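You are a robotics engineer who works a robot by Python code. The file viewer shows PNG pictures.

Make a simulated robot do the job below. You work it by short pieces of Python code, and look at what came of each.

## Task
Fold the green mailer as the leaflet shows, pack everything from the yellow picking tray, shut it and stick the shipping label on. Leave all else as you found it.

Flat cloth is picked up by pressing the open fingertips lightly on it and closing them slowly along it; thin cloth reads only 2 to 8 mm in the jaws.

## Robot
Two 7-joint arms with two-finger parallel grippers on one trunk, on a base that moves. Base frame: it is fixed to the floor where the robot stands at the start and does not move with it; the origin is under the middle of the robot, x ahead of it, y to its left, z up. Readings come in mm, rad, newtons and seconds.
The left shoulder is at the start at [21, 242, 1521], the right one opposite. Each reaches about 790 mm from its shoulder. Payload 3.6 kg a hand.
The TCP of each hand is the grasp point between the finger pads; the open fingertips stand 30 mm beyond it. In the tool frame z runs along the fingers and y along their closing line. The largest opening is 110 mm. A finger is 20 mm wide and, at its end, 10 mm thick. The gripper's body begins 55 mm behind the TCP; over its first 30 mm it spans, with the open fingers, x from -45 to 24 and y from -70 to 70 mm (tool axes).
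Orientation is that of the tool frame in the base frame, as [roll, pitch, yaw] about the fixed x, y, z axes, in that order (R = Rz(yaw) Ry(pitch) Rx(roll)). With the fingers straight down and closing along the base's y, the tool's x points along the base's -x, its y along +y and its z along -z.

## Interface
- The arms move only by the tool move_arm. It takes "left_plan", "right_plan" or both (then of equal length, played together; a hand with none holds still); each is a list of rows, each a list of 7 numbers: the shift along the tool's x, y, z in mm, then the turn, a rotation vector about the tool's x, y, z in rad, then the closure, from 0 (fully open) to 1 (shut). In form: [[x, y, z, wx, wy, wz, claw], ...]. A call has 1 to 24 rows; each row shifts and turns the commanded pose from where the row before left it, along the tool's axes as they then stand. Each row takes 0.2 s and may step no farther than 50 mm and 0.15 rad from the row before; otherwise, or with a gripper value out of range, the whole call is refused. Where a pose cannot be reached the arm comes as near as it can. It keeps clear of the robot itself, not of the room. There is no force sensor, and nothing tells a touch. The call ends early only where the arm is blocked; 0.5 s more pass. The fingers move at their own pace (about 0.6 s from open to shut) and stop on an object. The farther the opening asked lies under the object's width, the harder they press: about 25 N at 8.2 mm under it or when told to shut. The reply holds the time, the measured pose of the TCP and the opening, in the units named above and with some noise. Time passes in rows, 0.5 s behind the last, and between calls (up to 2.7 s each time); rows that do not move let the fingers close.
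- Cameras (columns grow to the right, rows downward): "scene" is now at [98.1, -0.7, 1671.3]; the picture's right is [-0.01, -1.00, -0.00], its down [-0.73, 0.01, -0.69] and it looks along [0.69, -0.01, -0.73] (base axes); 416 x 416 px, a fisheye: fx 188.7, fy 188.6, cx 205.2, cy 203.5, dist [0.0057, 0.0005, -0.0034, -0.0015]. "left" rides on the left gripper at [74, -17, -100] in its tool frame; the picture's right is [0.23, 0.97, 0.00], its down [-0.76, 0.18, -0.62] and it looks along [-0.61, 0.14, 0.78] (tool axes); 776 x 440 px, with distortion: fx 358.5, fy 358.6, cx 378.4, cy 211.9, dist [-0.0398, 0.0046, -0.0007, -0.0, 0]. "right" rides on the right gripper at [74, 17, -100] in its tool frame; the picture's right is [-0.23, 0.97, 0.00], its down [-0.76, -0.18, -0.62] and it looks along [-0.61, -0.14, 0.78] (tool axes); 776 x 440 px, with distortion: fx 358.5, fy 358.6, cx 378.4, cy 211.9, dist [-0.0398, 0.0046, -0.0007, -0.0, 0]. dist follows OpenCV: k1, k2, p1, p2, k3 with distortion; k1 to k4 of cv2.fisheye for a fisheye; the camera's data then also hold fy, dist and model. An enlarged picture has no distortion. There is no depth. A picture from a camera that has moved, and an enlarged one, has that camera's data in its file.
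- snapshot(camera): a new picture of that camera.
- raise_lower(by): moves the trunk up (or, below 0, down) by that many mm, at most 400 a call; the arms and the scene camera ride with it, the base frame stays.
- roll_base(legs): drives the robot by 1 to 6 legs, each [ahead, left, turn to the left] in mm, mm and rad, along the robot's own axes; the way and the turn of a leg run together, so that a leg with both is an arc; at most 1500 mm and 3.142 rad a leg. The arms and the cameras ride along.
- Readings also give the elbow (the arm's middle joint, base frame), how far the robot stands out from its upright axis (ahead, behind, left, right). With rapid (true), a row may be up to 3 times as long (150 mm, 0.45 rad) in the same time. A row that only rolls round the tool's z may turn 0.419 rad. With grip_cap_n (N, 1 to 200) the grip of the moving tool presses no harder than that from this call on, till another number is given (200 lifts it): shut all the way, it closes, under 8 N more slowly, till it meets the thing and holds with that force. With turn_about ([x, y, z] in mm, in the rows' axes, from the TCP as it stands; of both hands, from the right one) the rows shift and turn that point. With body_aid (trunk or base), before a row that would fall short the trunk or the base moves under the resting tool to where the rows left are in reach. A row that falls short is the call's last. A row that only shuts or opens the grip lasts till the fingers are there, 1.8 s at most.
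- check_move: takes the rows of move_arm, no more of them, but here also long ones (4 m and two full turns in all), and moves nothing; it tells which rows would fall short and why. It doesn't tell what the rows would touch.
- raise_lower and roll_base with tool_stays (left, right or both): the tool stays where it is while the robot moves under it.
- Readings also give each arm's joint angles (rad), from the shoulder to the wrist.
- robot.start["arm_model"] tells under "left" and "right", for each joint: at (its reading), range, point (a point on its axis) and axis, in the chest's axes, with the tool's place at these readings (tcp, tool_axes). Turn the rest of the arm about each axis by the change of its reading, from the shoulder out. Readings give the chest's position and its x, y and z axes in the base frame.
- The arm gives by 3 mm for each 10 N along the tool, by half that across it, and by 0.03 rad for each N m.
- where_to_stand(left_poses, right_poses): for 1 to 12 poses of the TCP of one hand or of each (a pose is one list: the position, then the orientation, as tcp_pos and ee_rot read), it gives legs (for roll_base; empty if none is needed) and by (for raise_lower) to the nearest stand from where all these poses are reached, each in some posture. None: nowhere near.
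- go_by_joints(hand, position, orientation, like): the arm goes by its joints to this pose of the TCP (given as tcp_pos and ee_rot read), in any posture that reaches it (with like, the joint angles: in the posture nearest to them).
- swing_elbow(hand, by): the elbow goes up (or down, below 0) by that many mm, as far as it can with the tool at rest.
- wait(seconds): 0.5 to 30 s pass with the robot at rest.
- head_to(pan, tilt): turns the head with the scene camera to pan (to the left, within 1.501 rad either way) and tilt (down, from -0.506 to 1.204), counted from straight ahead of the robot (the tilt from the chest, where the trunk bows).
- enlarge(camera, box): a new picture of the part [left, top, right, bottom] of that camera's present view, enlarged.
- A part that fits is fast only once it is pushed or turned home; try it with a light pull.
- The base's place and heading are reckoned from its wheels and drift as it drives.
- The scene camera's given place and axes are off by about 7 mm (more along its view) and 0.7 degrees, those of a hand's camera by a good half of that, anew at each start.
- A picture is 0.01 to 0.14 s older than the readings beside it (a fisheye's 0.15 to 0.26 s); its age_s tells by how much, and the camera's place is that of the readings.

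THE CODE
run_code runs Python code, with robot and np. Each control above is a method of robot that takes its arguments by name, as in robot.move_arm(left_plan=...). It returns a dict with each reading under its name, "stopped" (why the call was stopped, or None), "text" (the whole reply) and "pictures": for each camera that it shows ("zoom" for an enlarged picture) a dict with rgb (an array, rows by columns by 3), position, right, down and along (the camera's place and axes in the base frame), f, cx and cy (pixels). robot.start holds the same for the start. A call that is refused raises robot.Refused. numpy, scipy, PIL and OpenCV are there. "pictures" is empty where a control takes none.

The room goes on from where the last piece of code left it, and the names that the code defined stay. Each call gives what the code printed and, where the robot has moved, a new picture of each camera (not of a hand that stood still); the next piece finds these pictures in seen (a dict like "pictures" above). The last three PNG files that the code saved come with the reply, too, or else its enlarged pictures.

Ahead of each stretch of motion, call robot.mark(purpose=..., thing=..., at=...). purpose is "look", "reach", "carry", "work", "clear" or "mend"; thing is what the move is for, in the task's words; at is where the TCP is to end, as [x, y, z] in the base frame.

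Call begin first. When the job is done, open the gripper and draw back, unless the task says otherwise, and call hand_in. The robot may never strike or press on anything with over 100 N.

Request:
begin()

```text
The code runs in /workdir/runs/start0.
time_s: 0.0
left_tcp_pos: [390.5, 128.6, 1039.8]
left_ee_rot: [-3.141, 0.001, 3.141]
left_finger_gap: 109.9
left_joint angles: [0.204, -0.106, -0.239, 1.482, 0.665, -2.103, 0.969]
left_elbow: [113.3, 203.1, 1223.9]
right_tcp_pos: [380.8, -156.7, 1040.9]
right_ee_rot: [3.141, 0.0, 3.14]
right_finger_gap: 110.0
right_joint angles: [1.216, 0.49, -2.047, 1.555, -2.25, 1.114, -2.178]
right_elbow: [285.3, -369.4, 1405.8]
trunk travel left (down, up): [-634.0, 129.0]
robot x, y, heading: [2.8, 1.8, 0.003]
stands out: [450.0, 270.0, 300.0, 442.0]
chest position: [2.9, -0.4, 1520.8]
chest axes: [[1.0, 0.0, -0.0043], [0.0, 1.0, 0.0001], [0.0043, -0.0001, 1.0]]
head pan, tilt: [-0.007, 0.813]
at 0 s; pictures: scene, right, left
```

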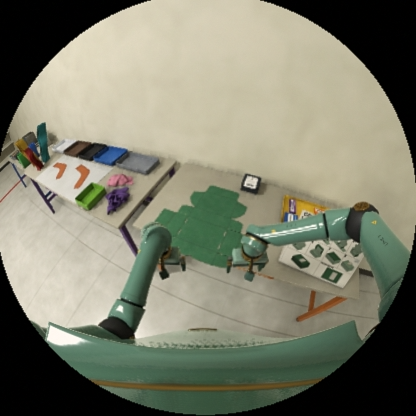

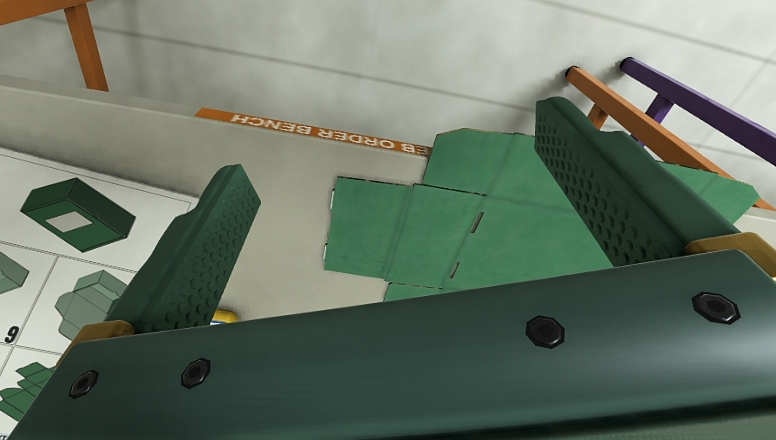

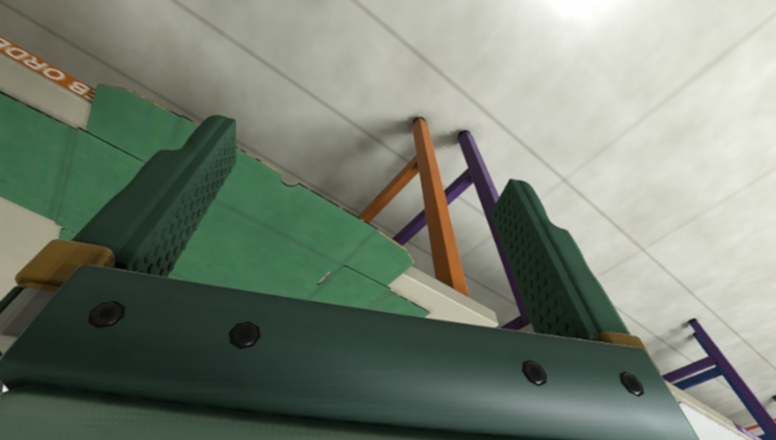

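```python
import numpy as np, cv2, json
from PIL import Image
print(robot.start.keys())
for k,v in robot.start.items():
    if k not in('pictures','text'): print(k, v)
for k,p in robot.start['pictures'].items():
    print(k,{a:b for a,b in p.items() if a!='rgb'})
r=robot.enlarge(camera='scene',box=[130,160,290,300])
p=r['pictures']['zoom']; print({a:b for a,b in p.items() if a!='rgb'}, p['rgb'].shape)
Image.fromarray(p['rgb']).save('a.png')
r=robot.enlarge(camera='scene',box=[270,190,370,290])
Image.fromarray(r['pictures']['zoom']['rgb']).save('b.png')
r=robot.enlarge(camera='scene',box=[220,160,340,240])
Image.fromarray(r['pictures']['zoom']['rgb']).save('c.png')
```

```text
dict_keys(['stopped', 'text', 'time_s', 'left_tcp_pos', 'left_ee_rot', 'left_finger_gap', 'left_joint angles', 'left_elbow', 'right_tcp_pos', 'right_ee_rot', 'right_finger_gap', 'right_joint angles', 'right_elbow', 'trunk travel left (down, up)', 'robot x, y, heading', 'stands out', 'chest position', 'chest axes', 'head pan, tilt', 'pictures', 'arm_model'])
stopped None
time_s 0.0
left_tcp_pos [390.5, 128.6, 1039.8]
left_ee_rot [-3.141, 0.001, 3.141]
left_finger_gap 109.9
left_joint angles [0.204, -0.106, -0.239, 1.482, 0.665, -2.103, 0.969]
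left_elbow [113.3, 203.1, 1223.9]
right_tcp_pos [380.8, -156.7, 1040.9]
right_ee_rot [3.141, 0.0, 3.14]
right_finger_gap 110.0
right_joint angles [1.216, 0.49, -2.047, 1.555, -2.25, 1.114, -2.178]
right_elbow [285.3, -369.4, 1405.8]
trunk travel left (down, up) [-634.0, 129.0]
robot x, y, heading [2.8, 1.8, 0.003]
stands out [450.0, 270.0, 300.0, 442.0]
chest position [2.9, -0.4, 1520.8]
chest axes [[1.0, 0.0, -0.0043], [0.0, 1.0, 0.0001], [0.0043, -0.0001, 1.0]]
head pan, tilt [-0.007, 0.813]
arm_model {'left': {'at': [0.20368, -0.10629, -0.23998, 1.48144, 0.66427, -2.10242, 0.96796], 'range': [[-1.15192, 2.96706], [-0.40143, 2.56563], [-2.56563, 2.56563], [0.03491, 2.51327], [-2.86234, 2.86234], [-2.86234, 2.86234], [-3.00197, 3.00197]], 'point': [[19.5, 173.8, 0.2], [19.5, 241.8, 0.2], [38.3, 231.9, -90.9], [109.9, 201.8, -297.1], [201.8, 176.8, -313.6], [389.8, 128.8, -287.5], [390.1, 128.8, -342.5]], 'axis': [[0.0, -1.0, 0.0001], [0.9793, 0.0, 0.2025], [-0.2014, 0.1061, 0.9737], [-0.2535, -0.9659, 0.0528], [-0.9603, 0.2448, -0.1337], [-0.7152, -0.491, 0.4974], [-0.0039, 0.0, 1.0]], 'slides': [False, False, False, False, False, False, False], 'tcp': [390.6, 128.9, -477.5], 'tool_axes': [[-1.0, 0.0001, -0.0039], [0.0001, 1.0, 0.0], [0.0039, 0.0, -1.0]]}, 'right': {'at': [1.21737, 0.48974, -2.04762, 1.55439, -2.24903, 1.11369, -2.178], 'range': [[-1.15192, 2.96706], [-0.40143, 2.56563], [-2.56563, 2.56563], [0.03491, 2.51327], [-2.86234, 2.86234], [-2.86234, 2.86234], [-3.00197, 3.00197]], 'point': [[19.5, -173.6, 0.3], [19.5, -241.6, 0.3], [97.0, -285.7, -28.3], [284.6, -365.5, -111.7], [331.4, -308.1, -173.8], [379.8, -156.1, -287.4], [380.0, -156.1, -342.4]], 'axis': [[0.0, -1.0, 0.0001], [-0.3458, -0.0001, -0.9383], [0.828, -0.4704, -0.3051], [0.5098, 0.405, 0.759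], [0.247, 0.7762, -0.5801], [-0.7091, 0.494, -0.5032], [0.0042, 0.0, -1.0]], 'slides': [False, False, False, False, False, False, False], 'tcp': [380.6, -156.1, -477.4], 'tool_axes': [[-1.0, -0.0001, -0.0042], [-0.0001, 1.0, 0.0], [0.0042, 0.0, -1.0]]}}
scene {'position': array([ 9.8100e+01, -7.0000e-01,  1.6713e+03]), 'right': array([-7.3e-03, -1.0e+00, -1.0e-04]), 'down': array([-0.727 ,  0.0054, -0.6866]), 'along': array([ 0.6866, -0.005 , -0.727 ]), 'f': 188.7, 'cx': 205.2, 'cy': 203.5, 'fy': 188.6, 'dist': array([ 0.0057,  0.0005, -0.0034, -0.0015]), 'model': 'fisheye', 'age_s': 0.252}
right {'position': array([ 306.4, -137.6, 1141.4]), 'right': array([2.277e-01, 9.738e-01, 3.000e-04]), 'down': array([ 0.7619, -0.1784,  0.6226]), 'along': array([ 0.6062, -0.1416, -0.7826]), 'f': 358.5, 'cx': 378.4, 'cy': 211.9, 'fy': 358.6, 'dist': array([-0.0398,  0.0046, -0.0007, -0.    ,  0.    ]), 'model': 'radial', 'age_s': 0.051}
left {'position': array([ 317.1,  110.9, 1138.3]), 'right': array([-2.268e-01,  9.740e-01,  6.000e-04]), 'down': array([0.7624, 0.1772, 0.6223]), 'along': array([ 0.606 ,  0.1417, -0.7827]), 'f': 358.5, 'cx': 378.4, 'cy': 211.9, 'fy': 358.6, 'dist': array([-0.0398,  0.0046, -0.0007, -0.    ,  0.    ]), 'model': 'radial', 'age_s': 0.042}
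{'position': array([ 9.8100e+01, -7.0000e-01,  1.6713e+03]), 'right': array([-7.3e-03, -1.0e+00, -1.0e-04]), 'down': array([-0.727 ,  0.0054, -0.6866]), 'along': array([ 0.6866, -0.005 , -0.727 ]), 'f': 417.2, 'cx': 193.6, 'cy': 133.9, 'age_s': 0.252} (416, 416, 3)
at 0 s; pictures: a.png, b.png, c.png
```

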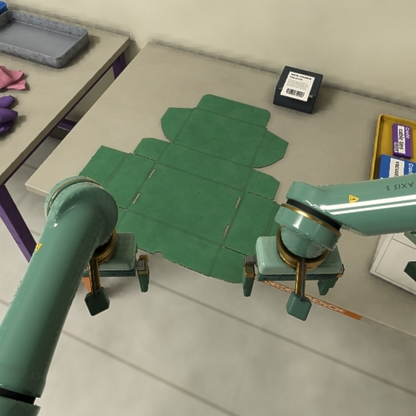

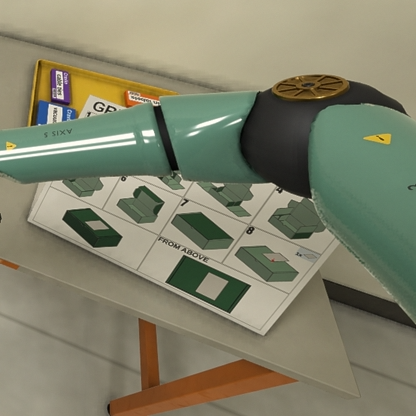

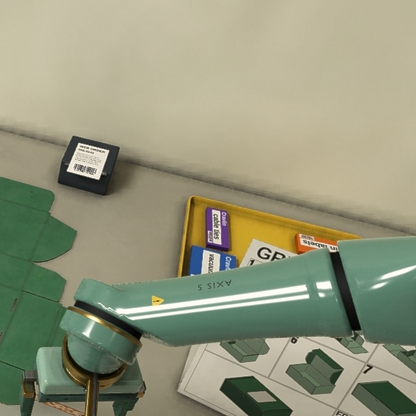

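```python
def zoom(cam,box,name=None,scale=2):
    r=robot.enlarge(camera=cam,box=[int(b) for b in box]); p=r['pictures']['zoom']
    if name:
        im=Image.fromarray(p['rgb'])
        if scale!=1: im=im.resize((int(im.width*scale),int(im.height*scale)),Image.LANCZOS)
        im.save(name)
    return p
z1=zoom('scene',[160,175,260,275],'a.png')
z2=zoom('scene',[275,222,365,292],'b.png')
z3=zoom('right',[0,140,250,440],'c.png',1.5)
```

```text
at 0 s; pictures: a.png, b.png, c.png
```

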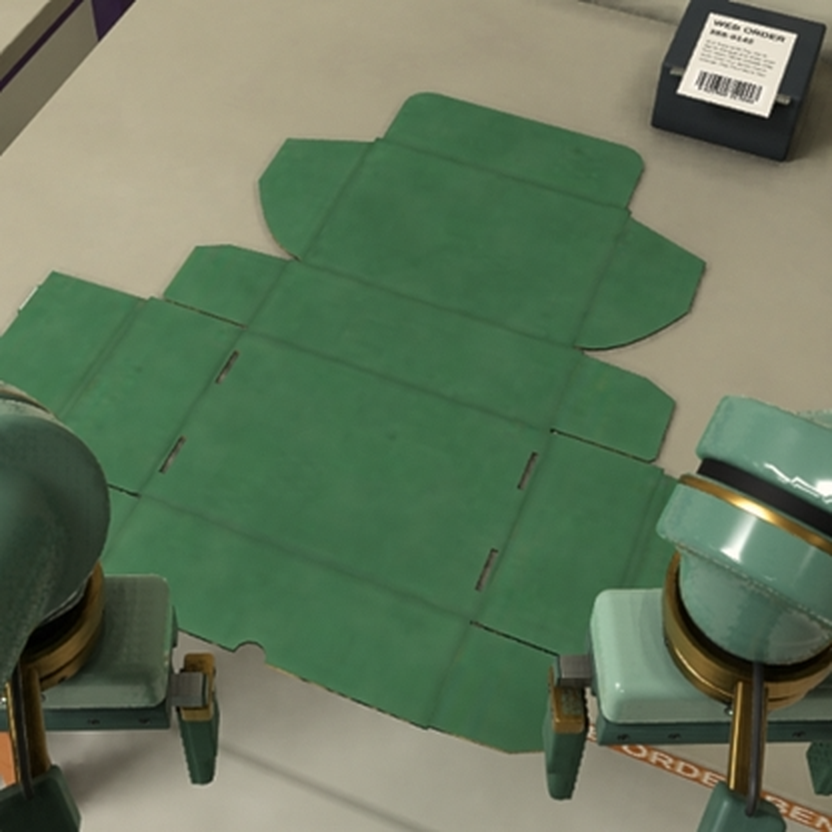

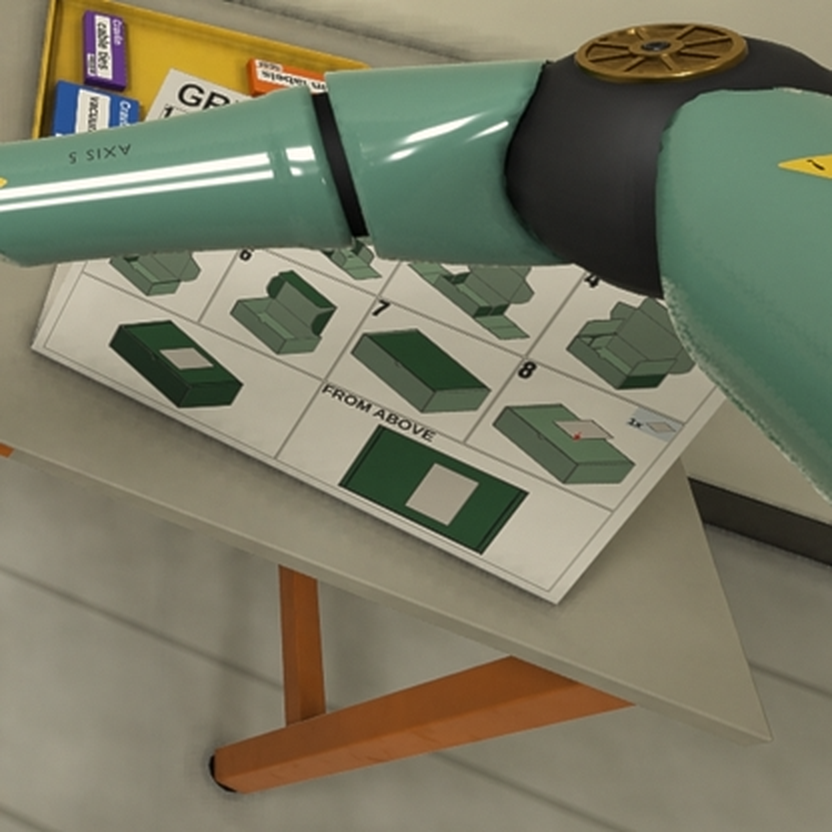

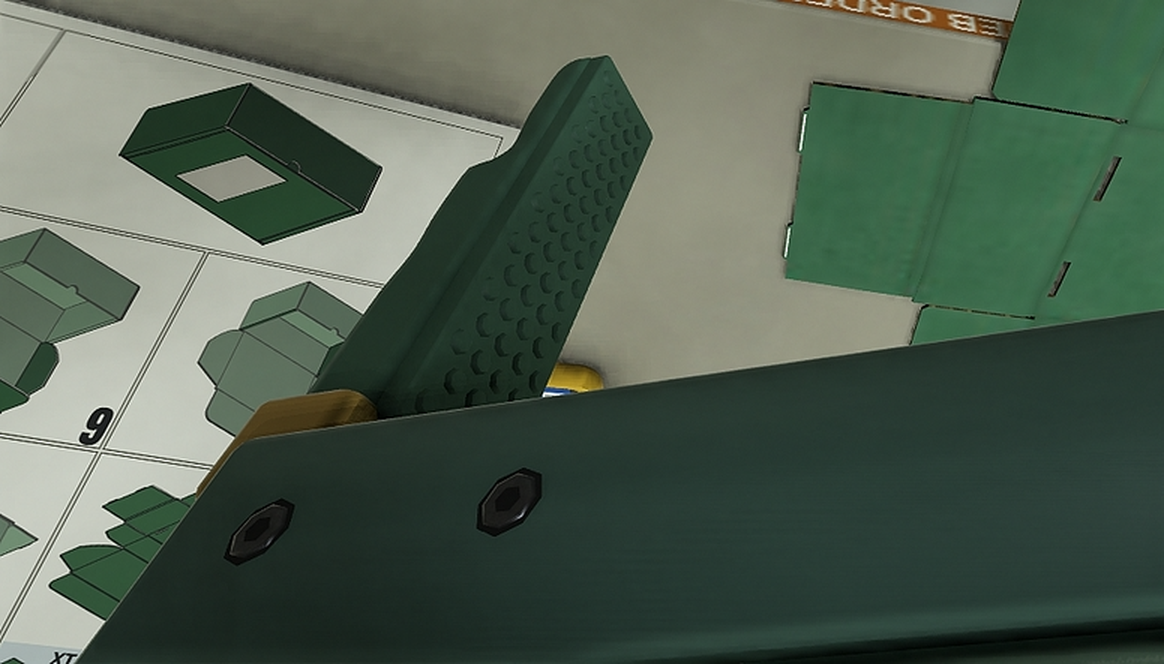

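```python
from scipy.spatial.transform import Rotation as Rot
def ray(p,u,v):
    x=(u-p['cx'])/p['f']; y=(v-p['cy'])/p.get('fy',p['f'])
    m=p.get('model')
    if m=='fisheye':
        q=cv2.fisheye.undistortPoints(np.array([[[x,y]]],float),np.eye(3),np.array(p['dist'],float)).ravel(); x,y=q
    elif m=='radial':
        q=cv2.undistortPoints(np.array([[[x,y]]],float),np.eye(3),np.array(p['dist'],float)).ravel(); x,y=q
    d=np.array(p['along'])+x*np.array(p['right'])+y*np.array(p['down'])
    return np.array(p['position'],float), d/np.linalg.norm(d)
def onz(p,u,v,z):
    o,d=ray(p,u,v); return o+d*(z-o[2])/d[2]
def proj(p,P):
    P=np.atleast_2d(np.array(P,float))-np.array(p['position'])
    c=np.stack([P@p['right'],P@p['down'],P@p['along']],1)
    x=c[:,0]/c[:,2]; y=c[:,1]/c[:,2]
    m=p.get('model')
    if m=='fisheye':
        r=np.hypot(c[:,0],c[:,1]); th=np.arctan2(r,c[:,2]); k=p['dist']
        td=th*(1+k[0]*th**2+k[1]*th**4+k[2]*th**6+k[3]*th**8); x=c[:,0]/r*td; y=c[:,1]/r*td
    elif m=='radial':
        k1,k2,p1,p2,k3=p['dist']; r2=x*x+y*y; s=1+k1*r2+k2*r2**2+k3*r2**3
        x,y=x*s+2*p1*x*y+p2*(r2+2*x*x), y*s+p1*(r2+2*y*y)+2*p2*x*y
    return np.stack([x*p['f']+p['cx'],y*p.get('fy',p['f'])+p['cy']],1)
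def tri(*rays):
    A=np.zeros((3,3));b=np.zeros(3)
    for o,d in rays:
        M=np.eye(3)-np.outer(d,d);A+=M;b+=M@o
    X=np.linalg.solve(A,b)
    return X,[float(np.linalg.norm(np.cross(X-o,d))) for o,d in rays]
np.set_printoptions(precision=1,suppress=True)
def S(u,v,s=2): return ((u+.5)/s-.5,(v+.5)/s-.5)
# right slots centres and slit ends
for a,b in [((487,570),(1107,178)),((528,470),(1059,279)),((472,622),(1127,121)),((552,430),(1035,317)),((662,468),(913,300))]:
    X,e=tri(ray(z1,*S(*a)),ray(z3,*S(*b,1.5))); print(X,np.round(e,1))
L=robot.start['pictures']['left']
print(tri(ray(z1,*S(250,643)),ray(L,290,185)))
print(tri(ray(z1,*S(173,455)),ray(L,324,279)))
```

```text
[604.8 -82.4 807.4] [3.3 3.3]
[ 682.2 -117.   809.8] [4. 4.]
[567.3 -69.7 806. ] [2.8 2.8]
[ 714.4 -136.6  811.9] [3.7 3.7]
[ 680.4 -212.   811.5] [4.4 4.4]
(array([527.8,  72. , 849.7]), [0.3151612787914745, 0.31516127879152345])
(array([671.2, 127.8, 840. ]), [5.283686229645639, 5.283686229645653])
at 0 s; pictures: none, as the robot has not moved
```

```python
Z=825
for n,uv in dict(baseFL=(140,494),baseFR=(472,622),baseBR=(552,430),baseBL=(245,326),backTL=(298,260),backTR=(579,349),lidL=(380,139),lidR=(630,210),tuckL=(420,92),tuckR=(647,152),notch=(250,645),frontR=(428,728),lblTL=(711,14),lblTR=(797,34),lblBR=(768,117),lblBL=(677,93)).items():
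    print(n,onz(z1,*S(*uv),Z))
sc=robot.start['pictures']['scene']
def ortho(p,x0,x1,y0,y1,z,res=1.0,R=np.eye(2),O=(0,0)):
    # picture: up = +x, left = +y
    xs=np.arange(x1,x0,-res); ys=np.arange(y1,y0,-res)
    X,Y=np.meshgrid(xs,ys,indexing='ij')
    XY=np.stack([X.ravel(),Y.ravel()],1)@np.array(R).T+np.array(O)
    uv=proj(p,np.c_[XY,np.full(X.size,z)]).reshape(*X.shape,2).astype(np.float32)
    return cv2.remap(p['rgb'],uv[...,0],uv[...,1],cv2.INTER_CUBIC)
Image.fromarray(ortho(sc,0,1400,-1100,700,Z,1.5)).save('a.png')
```

```text
baseFL [652.1 155.1 825. ]
baseFR [554.5 -66.4 825. ]
baseBR [ 703.2 -131.   825. ]
baseBL [800.2  91.4 825. ]
backTL [867.1  53.4 825. ]
backTR [ 776.3 -157.7  825. ]
lidL [1005.5  -12.3  825. ]
lidR [ 919.8 -214.   825. ]
tuckL [1065.6  -48.1  825. ]
tuckR [ 987.8 -237.   825. ]
notch [539.6  74.3 825. ]
frontR [484.4 -36.1 825. ]
lblTL [1173.2 -321.9  825. ]
lblTR [1143.4 -395.8  825. ]
lblBR [1030.7 -347.4  825. ]
lblBL [1062.6 -273.6  825. ]
at 0 s; pictures: a.png
```

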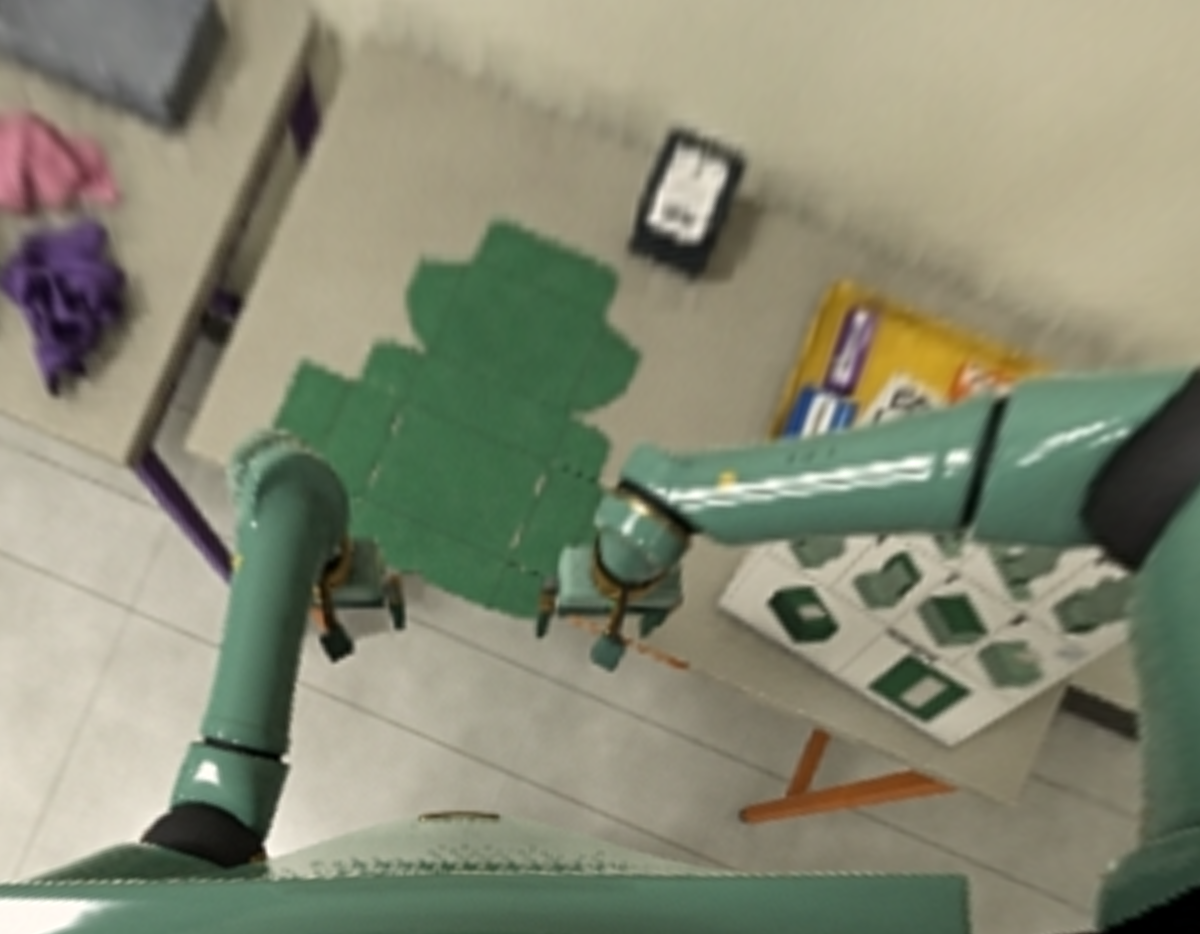

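```python
robot.mark(purpose='look',thing='leaflet',at=[380.8,-156.7,1040.9])
r=robot.swing_elbow(hand='right',by=-180)
print(r['text'])
z2=zoom('scene',[275,185,375,285],'a.png',2.2)
```

```text
time_s: 1.6
left_tcp_pos: [390.4, 128.7, 1040.2]
left_ee_rot: [-3.141, -0.001, 3.141]
left_finger_gap: 109.9
left_joint angles: [0.204, -0.108, -0.239, 1.484, 0.665, -2.108, 0.969]
left_elbow: [109.3, 199.3, 1220.0]
right_tcp_pos: [380.8, -156.3, 1041.0]
right_ee_rot: [3.14, -0.002, 3.14]
right_finger_gap: 110.0
right_joint angles: [0.654, 0.52, -1.211, 1.555, -2.852, 1.681, -2.697]
right_elbow: [203.4, -372.6, 1301.7]
right hand out of reach, approached as far as the arm can: row 1
trunk travel left (down, up): [-634.0, 129.0]
robot x, y, heading: [2.8, 1.8, 0.003]
stands out: [450.0, 270.0, 301.0, 448.0]
chest position: [2.2, -0.0, 1519.0]
chest axes: [[1.0, 0.0, -0.0043], [0.0, 1.0, 0.0], [0.0043, 0.0, 1.0]]
head pan, tilt: [-0.007, 0.813]
at 2 s; pictures: scene, a.png
```

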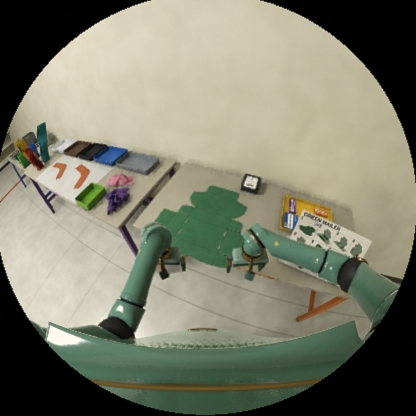

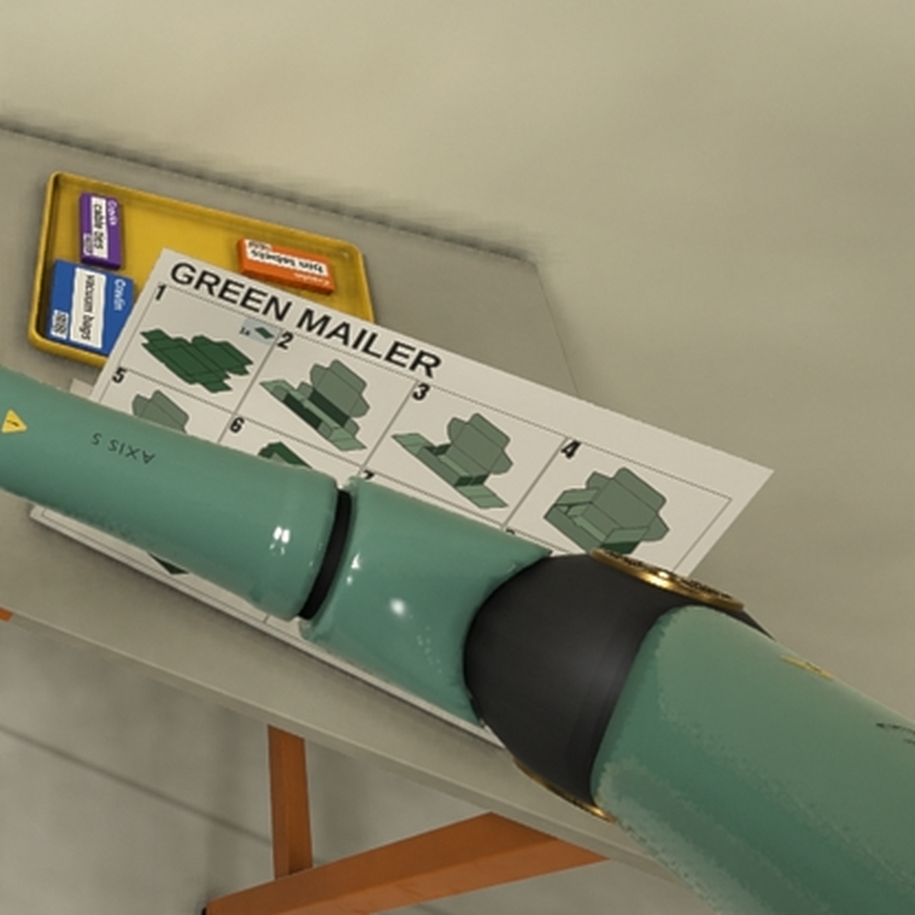

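```python
za=zoom('scene',[288,213,338,263],'a.png',2.2)
zb=zoom('scene',[320,220,370,270],'b.png',2.2)
zc=zoom('scene',[278,190,338,250],'c.png',2.2)
```

```text
at 2 s; pictures: a.png, b.png, c.png
```

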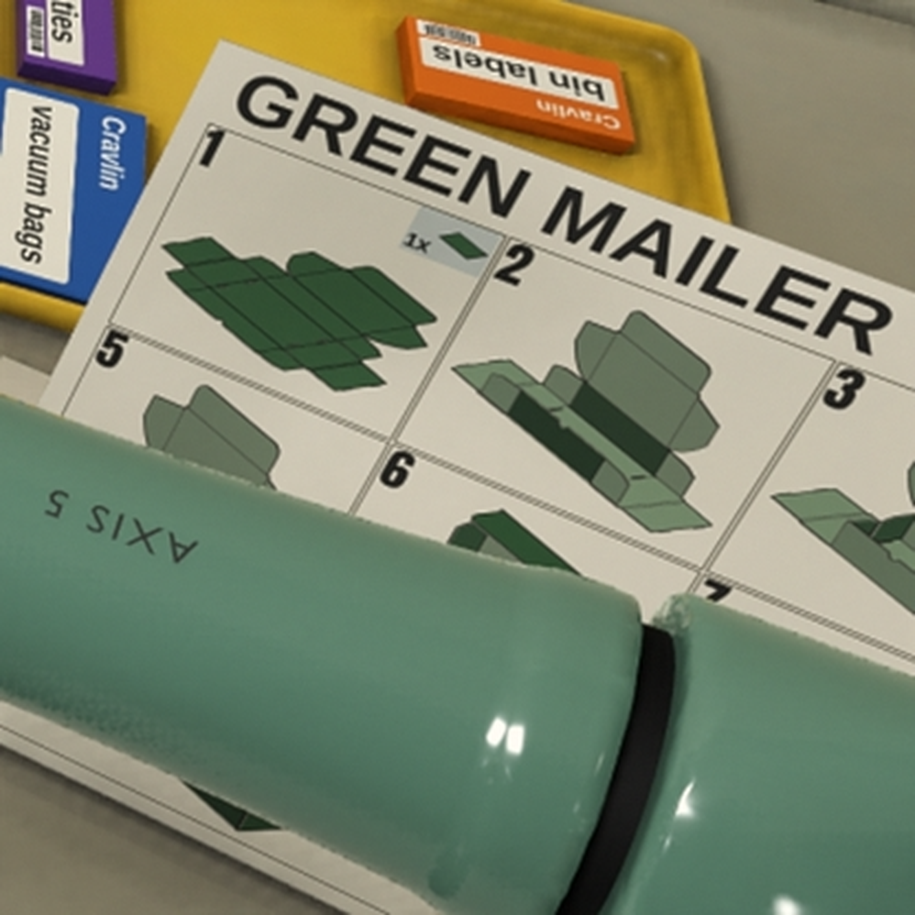

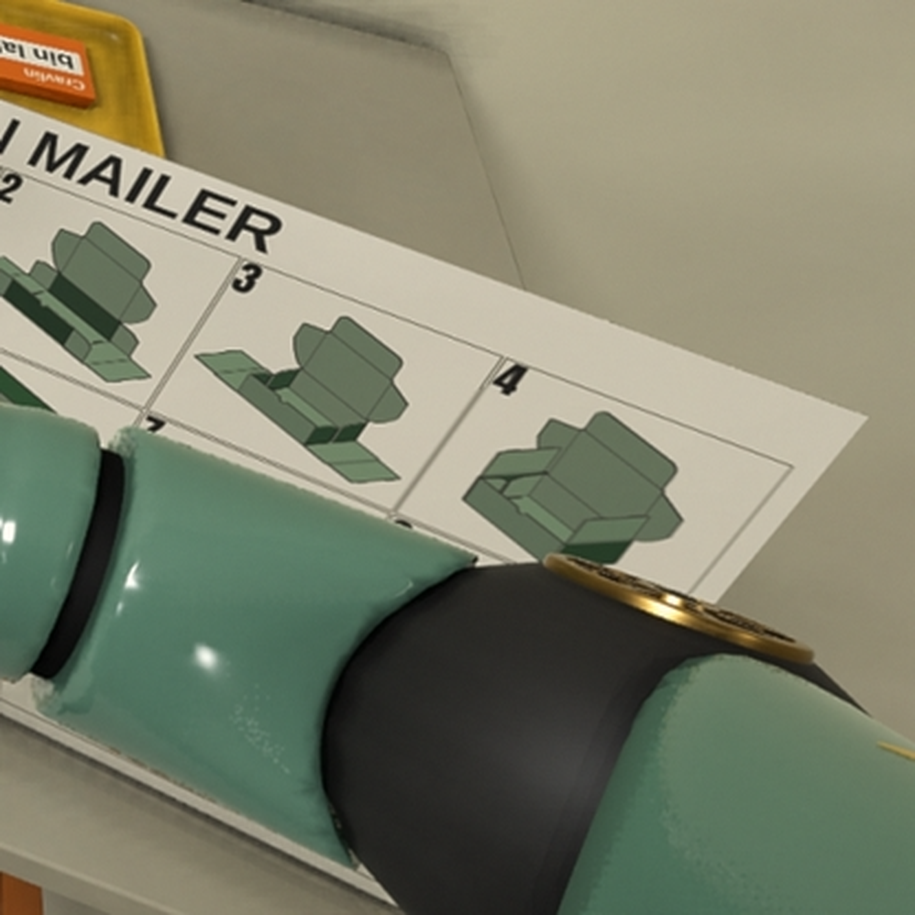

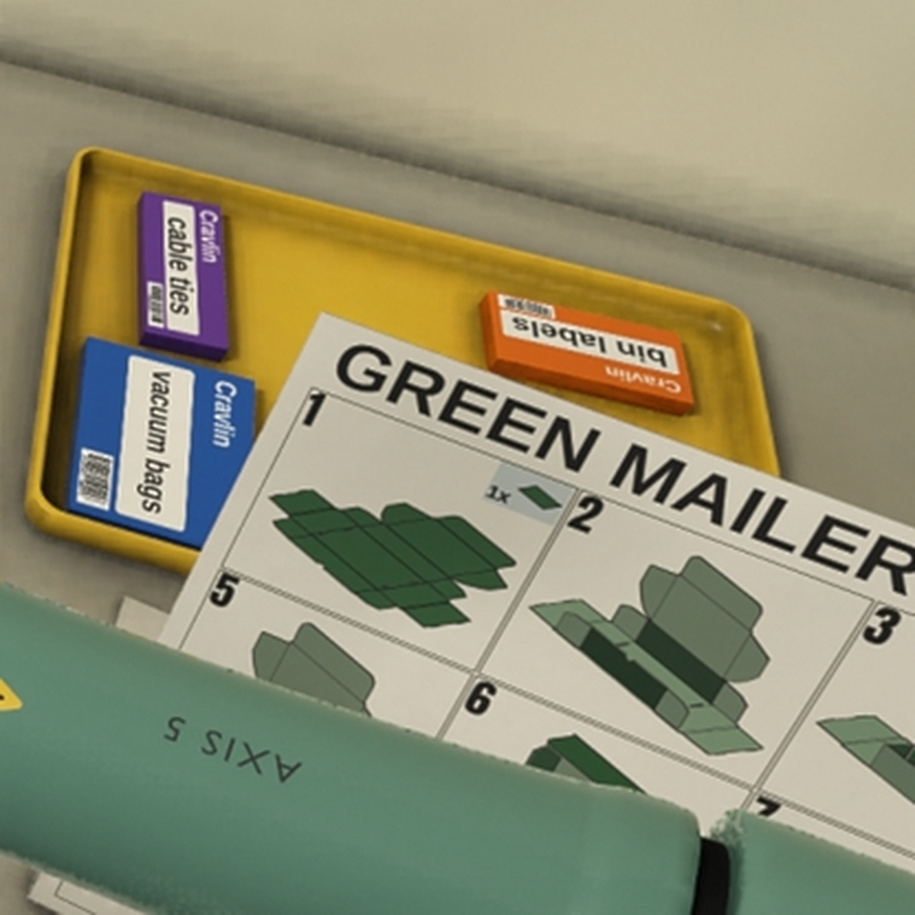

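```python
AM=robot.start['arm_model']
def rodr(a,t):
    a=np.asarray(a,float); a=a/np.linalg.norm(a)
    K=np.array([[0,-a[2],a[1]],[a[2],0,-a[0]],[-a[1],a[0],0]])
    return np.eye(3)+np.sin(t)*K+(1-np.cos(t))*K@K
class Arm:
    def __init__(s,m):
        s.at=np.array(m['at']); s.rng=np.array(m['range']); s.pt=np.array(m['point']); s.ax=np.array(m['axis']); s.ax/=np.linalg.norm(s.ax,axis=1)[:,None]
        s.tcp=np.array(m['tcp']); s.R0=Rot.from_matrix(np.array(m['tool_axes']).T).as_matrix()
    def fk(s,q):
        R=np.eye(3);t=np.zeros(3);P=[];A=[]
        for i in range(7):
            P.append(R@s.pt[i]+t);A.append(R@s.ax[i])
            Ri=rodr(s.ax[i],q[i]-s.at[i]); t=t+R@(s.pt[i]-Ri@s.pt[i]); R=R@Ri
        return R@s.tcp+t,R@s.R0,np.array(P),np.array(A)
ARM={h:Arm(AM[h]) for h in('left','right')}
def chest(r): return np.array(r['chest position']),np.array(r['chest axes']).T
c,C=chest(r0:=robot.start)
for h in ARM:
    p,R,P,A=ARM[h].fk(r0[h+'_joint angles']); print(c+C@p,r0[h+'_tcp_pos'])
    print(np.round(ARM[h].fk(np.zeros(7))[2]), np.round(ARM[h].fk(np.zeros(7))[3],2).tolist(), np.round(ARM[h].fk(np.zeros(7))[1],2).tolist())
for x in (500,550,600,650,700,750,800,900):
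    w=robot.where_to_stand(left_poses=[[x,220,860,np.pi,0,np.pi]])
    print(x,w['text'])
```

```text
[ 391.7  128.9 1041.9] [390.5, 128.6, 1039.8]
[[  20.  174.    0.]
 [  20.  242.    0.]
 [  19.  242.  -93.]
 [  49.  242. -312.]
 [  20.  242. -404.]
 [  20.  242. -600.]
 [  20.  242. -655.]] [[0.0, -1.0, 0.0], [1.0, -0.0, 0.0], [-0.0, 0.0, 1.0], [0.0, -1.0, 0.0], [-0.0, 0.0, 1.0], [-0.0, -0.87, 0.5], [-0.0, -0.0, 1.0]] [[-1.0, 0.0, 0.0], [0.0, 1.0, 0.0], [-0.0, 0.0, -1.0]]
[ 380.9 -156.3 1041.4] [380.8, -156.7, 1040.9]
[[  20. -174.    0.]
 [  19. -242.    0.]
 [  19. -242.  -93.]
 [  49. -242. -312.]
 [  20. -242. -404.]
 [  20. -242. -600.]
 [  20. -242. -655.]] [[0.0, -1.0, 0.0], [-1.0, -0.0, -0.0], [0.0, -0.0, -1.0], [-0.0, -1.0, 0.0], [0.0, -0.0, -1.0], [0.0, -0.87, -0.5], [0.0, -0.0, -1.0]] [[-1.0, 0.0, 0.0], [0.0, 1.0, -0.0], [-0.0, -0.0, -1.0]]
500 legs: []
by: -300.0
550 legs: []
by: -400.0
600 legs: []
by: -500.0
650 legs: [[75.0, 0.0, 0.0]]
by: -400.0
700 legs: [[150.0, 0.0, 0.0]]
by: -400.0
750 legs: [[150.0, 0.0, 0.0]]
by: -500.0
800 legs: [[225.0, 0.0, 0.0]]
by: -400.0
900 legs: [[300.0, 75.0, 0.0]]
by: -500.0
at 2 s; pictures: scene
```

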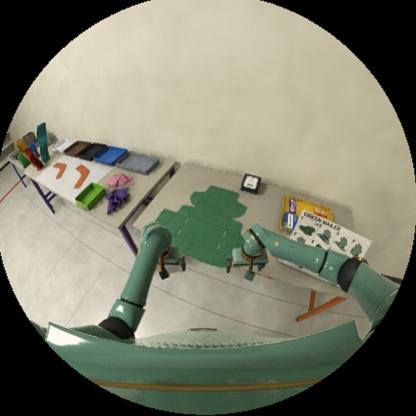

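```python
y1=zoom('left',[60,60,300,230],'a.png',1.3)
y2=zoom('right',[300,90,600,300],'b.png',1.3)
y3=zoom('left',[280,150,560,340],'c.png',1.3)
```

```text
at 2 s; pictures: a.png, b.png, c.png
```

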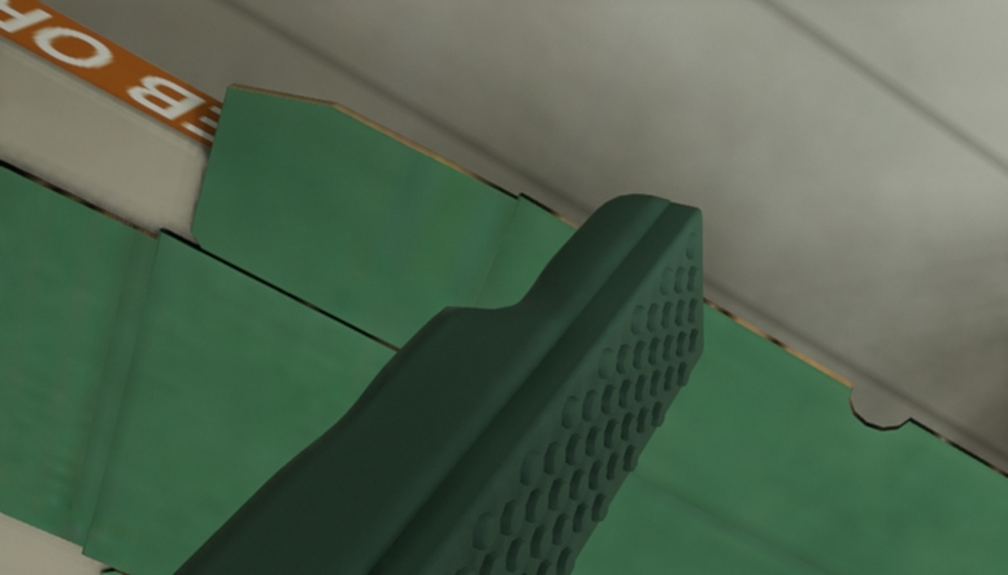

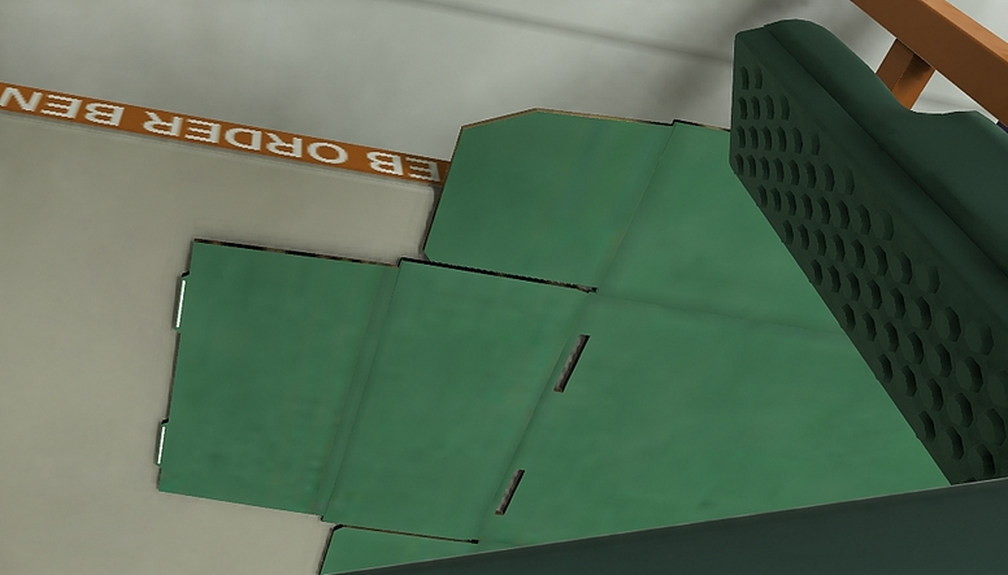

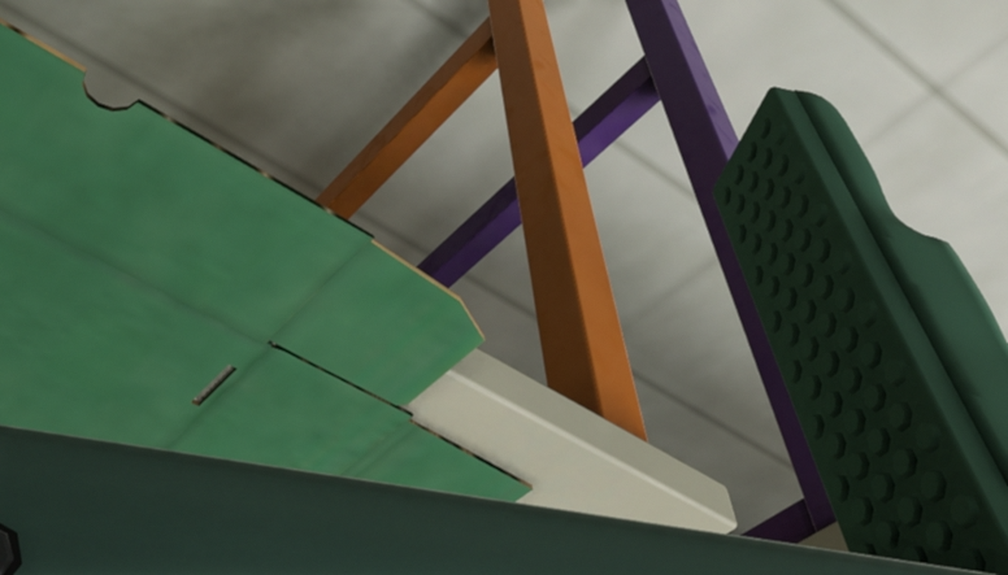

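```python
for a,b in [((232,85),(461,126)),((335,102),(537,108)),((521,194),(673,120)),((161,229),(401,258)),((83,553),(321,519))]:
    X,e=tri(ray(y1,*S(*a,1.3)),ray(y2,*S(*b,1.3))); print(X,np.round(e,1))
# finger tip corners in the tool frame, for camera calibration
st=robot.start
def pose(r,h): return np.array(r[h+'_tcp_pos']),Rot.from_euler('xyz',r[h+'_ee_rot']).as_matrix()
for h,pp in (('left',[y1,y3]),('right',[y2])):
    p,R=pose(st,h)
    for q in pp:
        pts=[p+R@np.array([x,y,30]) for y in(-55,55,-65,65) for x in(-10,10)]
        print(h,np.round((proj(q,pts)+.5)*1.3-.5).tolist())
```

```text
[ 480.9 -118.   809.6] [1.5 1.5]
[478.7 -89.9 811.8] [1.3 1.3]
[494.1 -41.5 813.7] [1.4 1.4]
[ 533.3 -150.   809.9] [0.5 0.5]
[ 682.9 -217.7  809. ] [1.1 1.1]
left [[728.0, 328.0], [727.0, 178.0], [1546.0, 487.0], [1612.0, 365.0], [644.0, 312.0], [636.0, 158.0], [1613.0, 500.0], [1683.0, 380.0]]
left [[-29.0, 17.0], [-29.0, -120.0], [719.0, 162.0], [779.0, 51.0], [-105.0, 2.0], [-112.0, -138.0], [780.0, 174.0], [844.0, 65.0]]
right [[-7.0, 312.0], [-61.0, 213.0], [656.0, 183.0], [655.0, 62.0], [-61.0, 323.0], [-119.0, 226.0], [723.0, 170.0], [729.0, 46.0]]
at 2 s; pictures: none, as the robot has not moved
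```

```python
Z=811
pts=dict(baseFL=(140,494),baseFR=(472,622),baseBR=(552,430),baseBL=(245,326),backTL=(298,260),backTR=(579,349),lidL=(380,139),lidR=(630,210),notch=(250,645),frontR=(428,728),rimRB=(662,468),rimLB=(150,297),innerLB=(53,271))
W={n:onz(z1,*S(*uv),Z) for n,uv in pts.items()}
for n in W: print(n,W[n])
print('right cam')
for n,uv in dict(baseFR=(596,290),baseBR=(478,541),frontR=(673,120),earTip=(461,126),rimF=(401,258),rimB=(321,519),innF=(195,239),innB=(159,489),e1=(0,109),e2=(440,184)).items():
    print(n,onz(y2,*S(*uv,1.3),Z if n[0]!='e' or n=='earTip' else 809))
print('left cam')
for n,uv in dict(baseFL=(270,343),frontL=(374,237),notch=(111,85),earTip=(484,338),rimF=(412,418),innF=(531,487),e1=(455,372),e2=(733,525)).items():
    print(n,onz(y3,*S(*uv,1.3),Z if n[0]!='e' or n=='earTip' else 809))
# leaflet corners seen by the scene camera (zoom z2, scale 2.2)
for n,uv,z in [('BL',(30,515),810),('TL',(163,249),950),('TL',(163,249),1000),('TR',(773,469),950),('TR',(773,469),1000),('trayBL',(52,173),830),('trayBR',(360,245),830),('trayFL',(28,340),830),('tableBR',(538,265),809)]:
    print(n,z,onz(z2,*S(*uv,2.2),z))
```

```text
baseFL [661.2 157.7 811. ]
baseFR [562.  -67.5 811. ]
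baseBR [ 713.2 -133.2  811. ]
baseBL [811.9  92.9 811. ]
backTL [879.8  54.3 811. ]
backTR [ 787.5 -160.3  811. ]
lidL [1020.5  -12.5  811. ]
lidR [ 933.4 -217.5  811. ]
notch [546.9  75.5 811. ]
frontR [490.8 -36.6 811. ]
rimRB [ 680.  -207.6  811. ]
rimLB [841.7 168.5 811. ]
innerLB [869.5 248.  811. ]
right cam
baseFR [566.8 -72.4 811. ]
baseBR [ 718.3 -140.6  811. ]
frontR [494.1 -40.9 811. ]
earTip [ 478.5 -118.1  811. ]
rimF [ 531.9 -149.9  811. ]
rimB [ 682.3 -217.4  811. ]
innF [ 503.7 -229.7  811. ]
innB [ 641.6 -291.5  811. ]
e1 [ 433.6 -283.7  809. ]
e2 [ 502.4 -129.2  809. ]
left cam
baseFL [667.4 144.1 811. ]
frontL [596.4 174.9 811. ]
notch [546.6  65.3 811. ]
earTip [643.  235.5 811. ]
rimF [702.8 217.9 811. ]
innF [741.2 289.5 811. ]
e1 [669.4 229.7 809. ]
e2 [751.1 404.4 809. ]
BL 810 [ 499.5 -384.4  810. ]
TL 950 [ 726.3 -549.1  950. ]
TL 1000 [ 682.7 -511.  1000. ]
TR 950 [ 471.  -974.9  950. ]
TR 1000 [ 445.1 -907.3 1000. ]
trayBL 830 [ 965.8 -546.2  830. ]
trayBR 830 [ 835.6 -885.8  830. ]
trayFL 830 [ 696.3 -434.5  830. ]
tableBR 809 [  819.5 -1110.2   809. ]
at 2 s; pictures: none, as the robot has not moved
```

```python
np.set_printoptions(precision=2,suppress=True,linewidth=160)
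def ik(arm,p,R,q0,wel=0.0,eref=None,it=80,qref=None):
    q=np.array(q0,float)
    for _ in range(it):
        pp,RR,P,A=arm.fk(q)
        e=np.r_[(p-pp)/200,Rot.from_matrix(R@RR.T).as_rotvec()]
        J=np.vstack([np.cross(A,pp-P).T/200,A.T])
        if eref is not None:
            Je=np.zeros((3,7)); Je[:,:3]=np.cross(A[:3],P[3]-P[:3]).T/200
            e2=np.r_[e,wel*(eref-P[3])/200]; J=np.vstack([J,wel*Je])
        else: e2=e
        dq=np.linalg.solve(J.T@J+1e-4*np.eye(7),J.T@e2)
        m=np.abs(dq).max()
        if m>0.3: dq*=0.3/m
        q=np.clip(q+dq,arm.rng[:,0],arm.rng[:,1])
        if m<1e-4: break
    pp,RR,P,A=arm.fk(q)
    return q,np.linalg.norm(p-pp),np.linalg.norm(Rot.from_matrix(R@RR.T).as_rotvec()),P
def Rzx(z,x):
    z=np.array(z,float);z/=np.linalg.norm(z);x=np.array(x,float);x=x-z*(x@z);x/=np.linalg.norm(x)
    return np.stack([x,np.cross(z,x),z],1)
def Rzy(z,y):
    z=np.array(z,float);z/=np.linalg.norm(z);y=np.array(y,float);y=y-z*(y@z);y/=np.linalg.norm(y)
    return np.stack([np.cross(y,z),y,z],1)
d2r=np.pi/180
def sn(a): return np.sin(a*d2r)
def cs(a): return np.cos(a*d2r)
qL0=np.array(robot.start['left_joint angles'])
qR0=np.array([0.654,0.52,-1.211,1.555,-2.852,1.681,-2.697])
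def study(h,tip,R,zc,q0,label=''):
    s=1 if h=='left' else -1
    p=np.array(tip,float)-30*R[:,2]-np.array([0,0,zc])
    out=[]
    for er in ([60,s*260,-300],[60,s*430,-230],[100,s*530,-60]):
        q,ep,eo,P=ik(ARM[h],p,R,q0,0.02,np.array(er,float))
        q,ep,eo,P=ik(ARM[h],p,R,q)
        out.append(f"   {'ok ' if ep<1 and eo<.01 else 'BAD'} q={q} elbow={np.round(P[3]+[0,0,zc])} wrist={np.round(P[5]+[0,0,zc])}")
    print(h,label); print('\n'.join(out))
T=809; X0=433
for zc in (1200,):
    Rh=Rzx([sn(35),0,-cs(35)],[-1,0,0])
    for q0 in (qL0,qR0):
        study('right',[450,0,T],Rh,zc,q0,'drag start')
        study('right',[363,0,T],Rh,zc,q0,'drag end')
        study('right',[450,-70,T],Rzx([sn(10),0,-cs(10)],[-1,0,0]),zc,q0,'hold')
    study('left',[X0+83+110,95,T+5],Rzx([.45,-.85,-.2],[-1,0,0]),zc,qL0,'under lid')
    study('left',[X0+83,95,T+120],Rzx([.2,-.85,-.4],[0,0,-1]),zc,qL0,'lid up')
    study('left',[X0+20,95,T+105],Rzx([.2,-.85,-.4],[.5,0,-.85]),zc,qL0,'lid over')
    study('left',[X0-83-60,80,T-12],Rzx([.65,-.5,-.55],[-1,0,0]),zc,qL0,'under front')
    study('left',[X0-60,250,T-12],Rzx([0,-.75,-.65],[-1,0,0]),zc,qL0,'under side')
    study('left',[X0,100,T+30],Rzx([0,0,-1],[-1,0,0]),zc,qL0,'squeeze')
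```

```text
right drag start
   ok  q=[ 0.28 -0.08 -0.75  1.69  0.29 -1.82  1.3 ] elbow=[ 127. -197.  909.] wrist=[324.  -0. 989.]
   ok  q=[ 0.55  0.12 -1.08  1.69  0.6  -1.89  1.69] elbow=[ 194. -254.  940.] wrist=[324.  -0. 989.]
   ok  q=[ 0.95  0.23 -1.56  1.69  0.9  -1.78  2.08] elbow=[ 273. -283. 1021.] wrist=[324.  -0. 989.]
right drag end
   ok  q=[ 0.16  0.03 -0.94  1.94  0.32 -2.    1.53] elbow=[  85. -228.  894.] wrist=[237.  -0. 989.]
   ok  q=[ 0.42  0.18 -1.2   1.94  0.61 -2.11  1.91] elbow=[ 156. -269.  920.] wrist=[237.  -0. 989.]
   ok  q=[ 0.84  0.25 -1.61  1.94  0.92 -2.08  2.34] elbow=[ 249. -289.  992.] wrist=[237.  -0. 989.]
right hold
   ok  q=[ 0.43 -0.09 -0.46  1.59  0.92 -2.36  1.36] elbow=[ 172. -201.  930.] wrist=[ 412.  -70. 1026.]
   ok  q=[ 0.67  0.21 -0.9   1.59  1.27 -2.16  1.65] elbow=[ 227. -285.  969.] wrist=[ 412.  -70. 1026.]
   ok  q=[ 1.1   0.38 -1.5   1.59  1.48 -1.7   1.76] elbow=[ 288. -329. 1065.] wrist=[ 412.  -70. 1026.]
right drag start
   ok  q=[ 1.44  0.09 -2.13  1.69 -2.86  1.43 -1.55] elbow=[ 328. -245. 1144.] wrist=[324.   0. 989.]
   ok  q=[ 1.44  0.09 -2.13  1.69 -2.86  1.43 -1.55] elbow=[ 328. -245. 1144.] wrist=[324.   0. 989.]
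   ok  q=[ 1.44  0.09 -2.13  1.69 -2.86  1.43 -1.55] elbow=[ 328. -245. 1144.] wrist=[324.   0. 989.]
right drag end
   ok  q=[ 1.58 -0.09 -2.34  1.94 -2.86  1.51 -1.17] elbow=[ 329. -194. 1183.] wrist=[237.   0. 989.]
   ok  q=[ 1.58 -0.09 -2.34  1.94 -2.86  1.51 -1.17] elbow=[ 329. -194. 1183.] wrist=[237.   0. 989.]
   ok  q=[ 1.58 -0.09 -2.34  1.94 -2.86  1.51 -1.17] elbow=[ 329. -194. 1183.] wrist=[237.   0. 989.]
right hold
   ok  q=[ 0.98  0.36 -1.33  1.59 -2.86  1.83 -2.56] elbow=[ 274. -324. 1037.] wrist=[ 412.  -70. 1026.]
   ok  q=[ 0.98  0.36 -1.33  1.59 -2.86  1.83 -2.56] elbow=[ 274. -324. 1037.] wrist=[ 412.  -70. 1026.]
   ok  q=[ 1.1   0.38 -1.5   1.59 -2.7   1.7  -2.42] elbow=[ 288. -329. 1065.] wrist=[ 412.  -70. 1026.]
left under lid
   BAD q=[ 0.96  0.06  0.49  0.03  1.54 -1.33 -0.27] elbow=[ 289.  274. 1044.] wrist=[517. 282. 866.]
   BAD q=[ 0.96  0.07 -0.58  0.03  2.62 -1.32 -0.29] elbow=[ 289.  248. 1040.] wrist=[514. 279. 862.]
   BAD q=[ 0.96  0.08 -0.84  0.04  2.86 -1.31 -0.29] elbow=[ 286.  244. 1036.] wrist=[514. 280. 861.]
left lid up
   ok  q=[ 0.49  0.08  0.05  1.45  1.79 -1.94 -0.53] elbow=[193. 270. 941.] wrist=[ 470.  290. 1021.]
   ok  q=[ 0.61  0.52 -0.54  1.45  2.04 -1.31 -0.72] elbow=[199. 384. 986.] wrist=[ 470.  290. 1021.]
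   ok  q=[ 1.11  0.79 -1.44  1.45  2.63 -0.76 -1.19] elbow=[ 236.  443. 1096.] wrist=[ 470.  290. 1021.]
left lid over
   ok  q=[ 0.28  0.07  0.08  1.72  1.82 -1.98 -1.05] elbow=[135. 267. 910.] wrist=[ 407.  290. 1006.]
   ok  q=[ 0.4   0.6  -0.48  1.72  1.96 -1.24 -1.26] elbow=[145. 407. 966.] wrist=[ 407.  290. 1006.]
   ok  q=[ 1.03  0.92 -1.46  1.72  2.52 -0.58 -1.8 ] elbow=[ 202.  473. 1094.] wrist=[ 407.  290. 1006.]
left under front
   ok  q=[-0.46  0.45 -0.5   2.25  0.32 -0.75  1.15] elbow=[-85. 366. 932.] wrist=[145. 191. 920.]
   ok  q=[ 0.09  0.85 -1.19  2.25 -0.18 -0.87  2.17] elbow=[ 50. 459. 976.] wrist=[145. 191. 920.]
   ok  q=[ 0.64  0.88 -1.82  2.25 -0.27 -1.09  2.69] elbow=[ 146.  463. 1019.] wrist=[145. 191. 920.]
left under side
   ok  q=[ 0.23  0.11  0.44  1.54  2.17 -2.86  1.17] elbow=[115. 289. 906.] wrist=[373. 416. 941.]
   ok  q=[ 0.15  0.68 -0.19  1.54  2.1  -1.79  0.64] elbow=[ 85. 434. 962.] wrist=[373. 416. 941.]
   ok  q=[ 0.93  1.11 -1.56  1.54  2.61 -0.99  0.08] elbow=[ 151.  509. 1103.] wrist=[373. 416. 941.]
left squeeze
   ok  q=[ 0.55  0.04 -0.51  1.6   1.62 -2.86  1.88] elbow=[205. 240. 948.] wrist=[ 433.  100. 1059.]
   ok  q=[ 0.72  0.26 -0.82  1.6   1.67 -2.47  1.83] elbow=[238. 300. 983.] wrist=[ 433.  100. 1059.]
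   ok  q=[ 1.16  0.45 -1.46  1.6   1.78 -1.83  1.72] elbow=[ 291.  350. 1087.] wrist=[ 433.  100. 1059.]
at 2 s; pictures: none, as the robot has not moved
```

```python
def leg_to(cur,tgt):
    th=tgt[2]-cur[2]; c,s=np.cos(cur[2]),np.sin(cur[2])
    d=np.array([[c,s],[-s,c]])@(np.array(tgt[:2])-np.array(cur[:2]))
    if abs(th)>1e-6:
        V=np.array([[np.sin(th),-(1-np.cos(th))],[1-np.cos(th),np.sin(th)]])/th
        d=np.linalg.solve(V,d)
    return [float(d[0]),float(d[1]),float(th)]
lg=leg_to([2.8,1.8,0.003],[236.3,211.8,-0.43]); print(lg)
robot.mark(purpose='reach',thing='green mailer',at=[640,25,815])
r=robot.roll_base(legs=[lg]); print(r['text']); last=r
```

```text
[185.14627871795102, 256.7071109911189, -0.433]
time_s: 4.9
left_tcp_pos: [633.9, 162.9, 1042.2]
left_ee_rot: [-3.141, -0.002, 2.701]
left_finger_gap: 109.9
left_joint angles: [0.225, -0.033, -0.328, 1.484, 0.763, -2.108, 1.054]
left_elbow: [426.0, 364.8, 1220.2]
right_tcp_pos: [502.9, -90.2, 1041.8]
right_ee_rot: [-3.14, -0.001, 2.702]
right_finger_gap: 110.0
right_joint angles: [0.654, 0.522, -1.213, 1.557, -2.85, 1.679, -2.695]
right_elbow: [247.8, -207.8, 1302.2]
trunk travel left (down, up): [-633.0, 130.0]
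robot x, y, heading: [229.1, 215.2, -0.44]
stands out: [449.0, 317.0, 296.0, 449.0]
chest position: [227.2, 212.9, 1520.2]
chest axes: [[0.9048, -0.4258, -0.004], [0.4259, 0.9048, 0.0007], [0.0033, -0.0023, 1.0]]
head pan, tilt: [-0.007, 0.813]
at 5 s; pictures: scene, right, left
```

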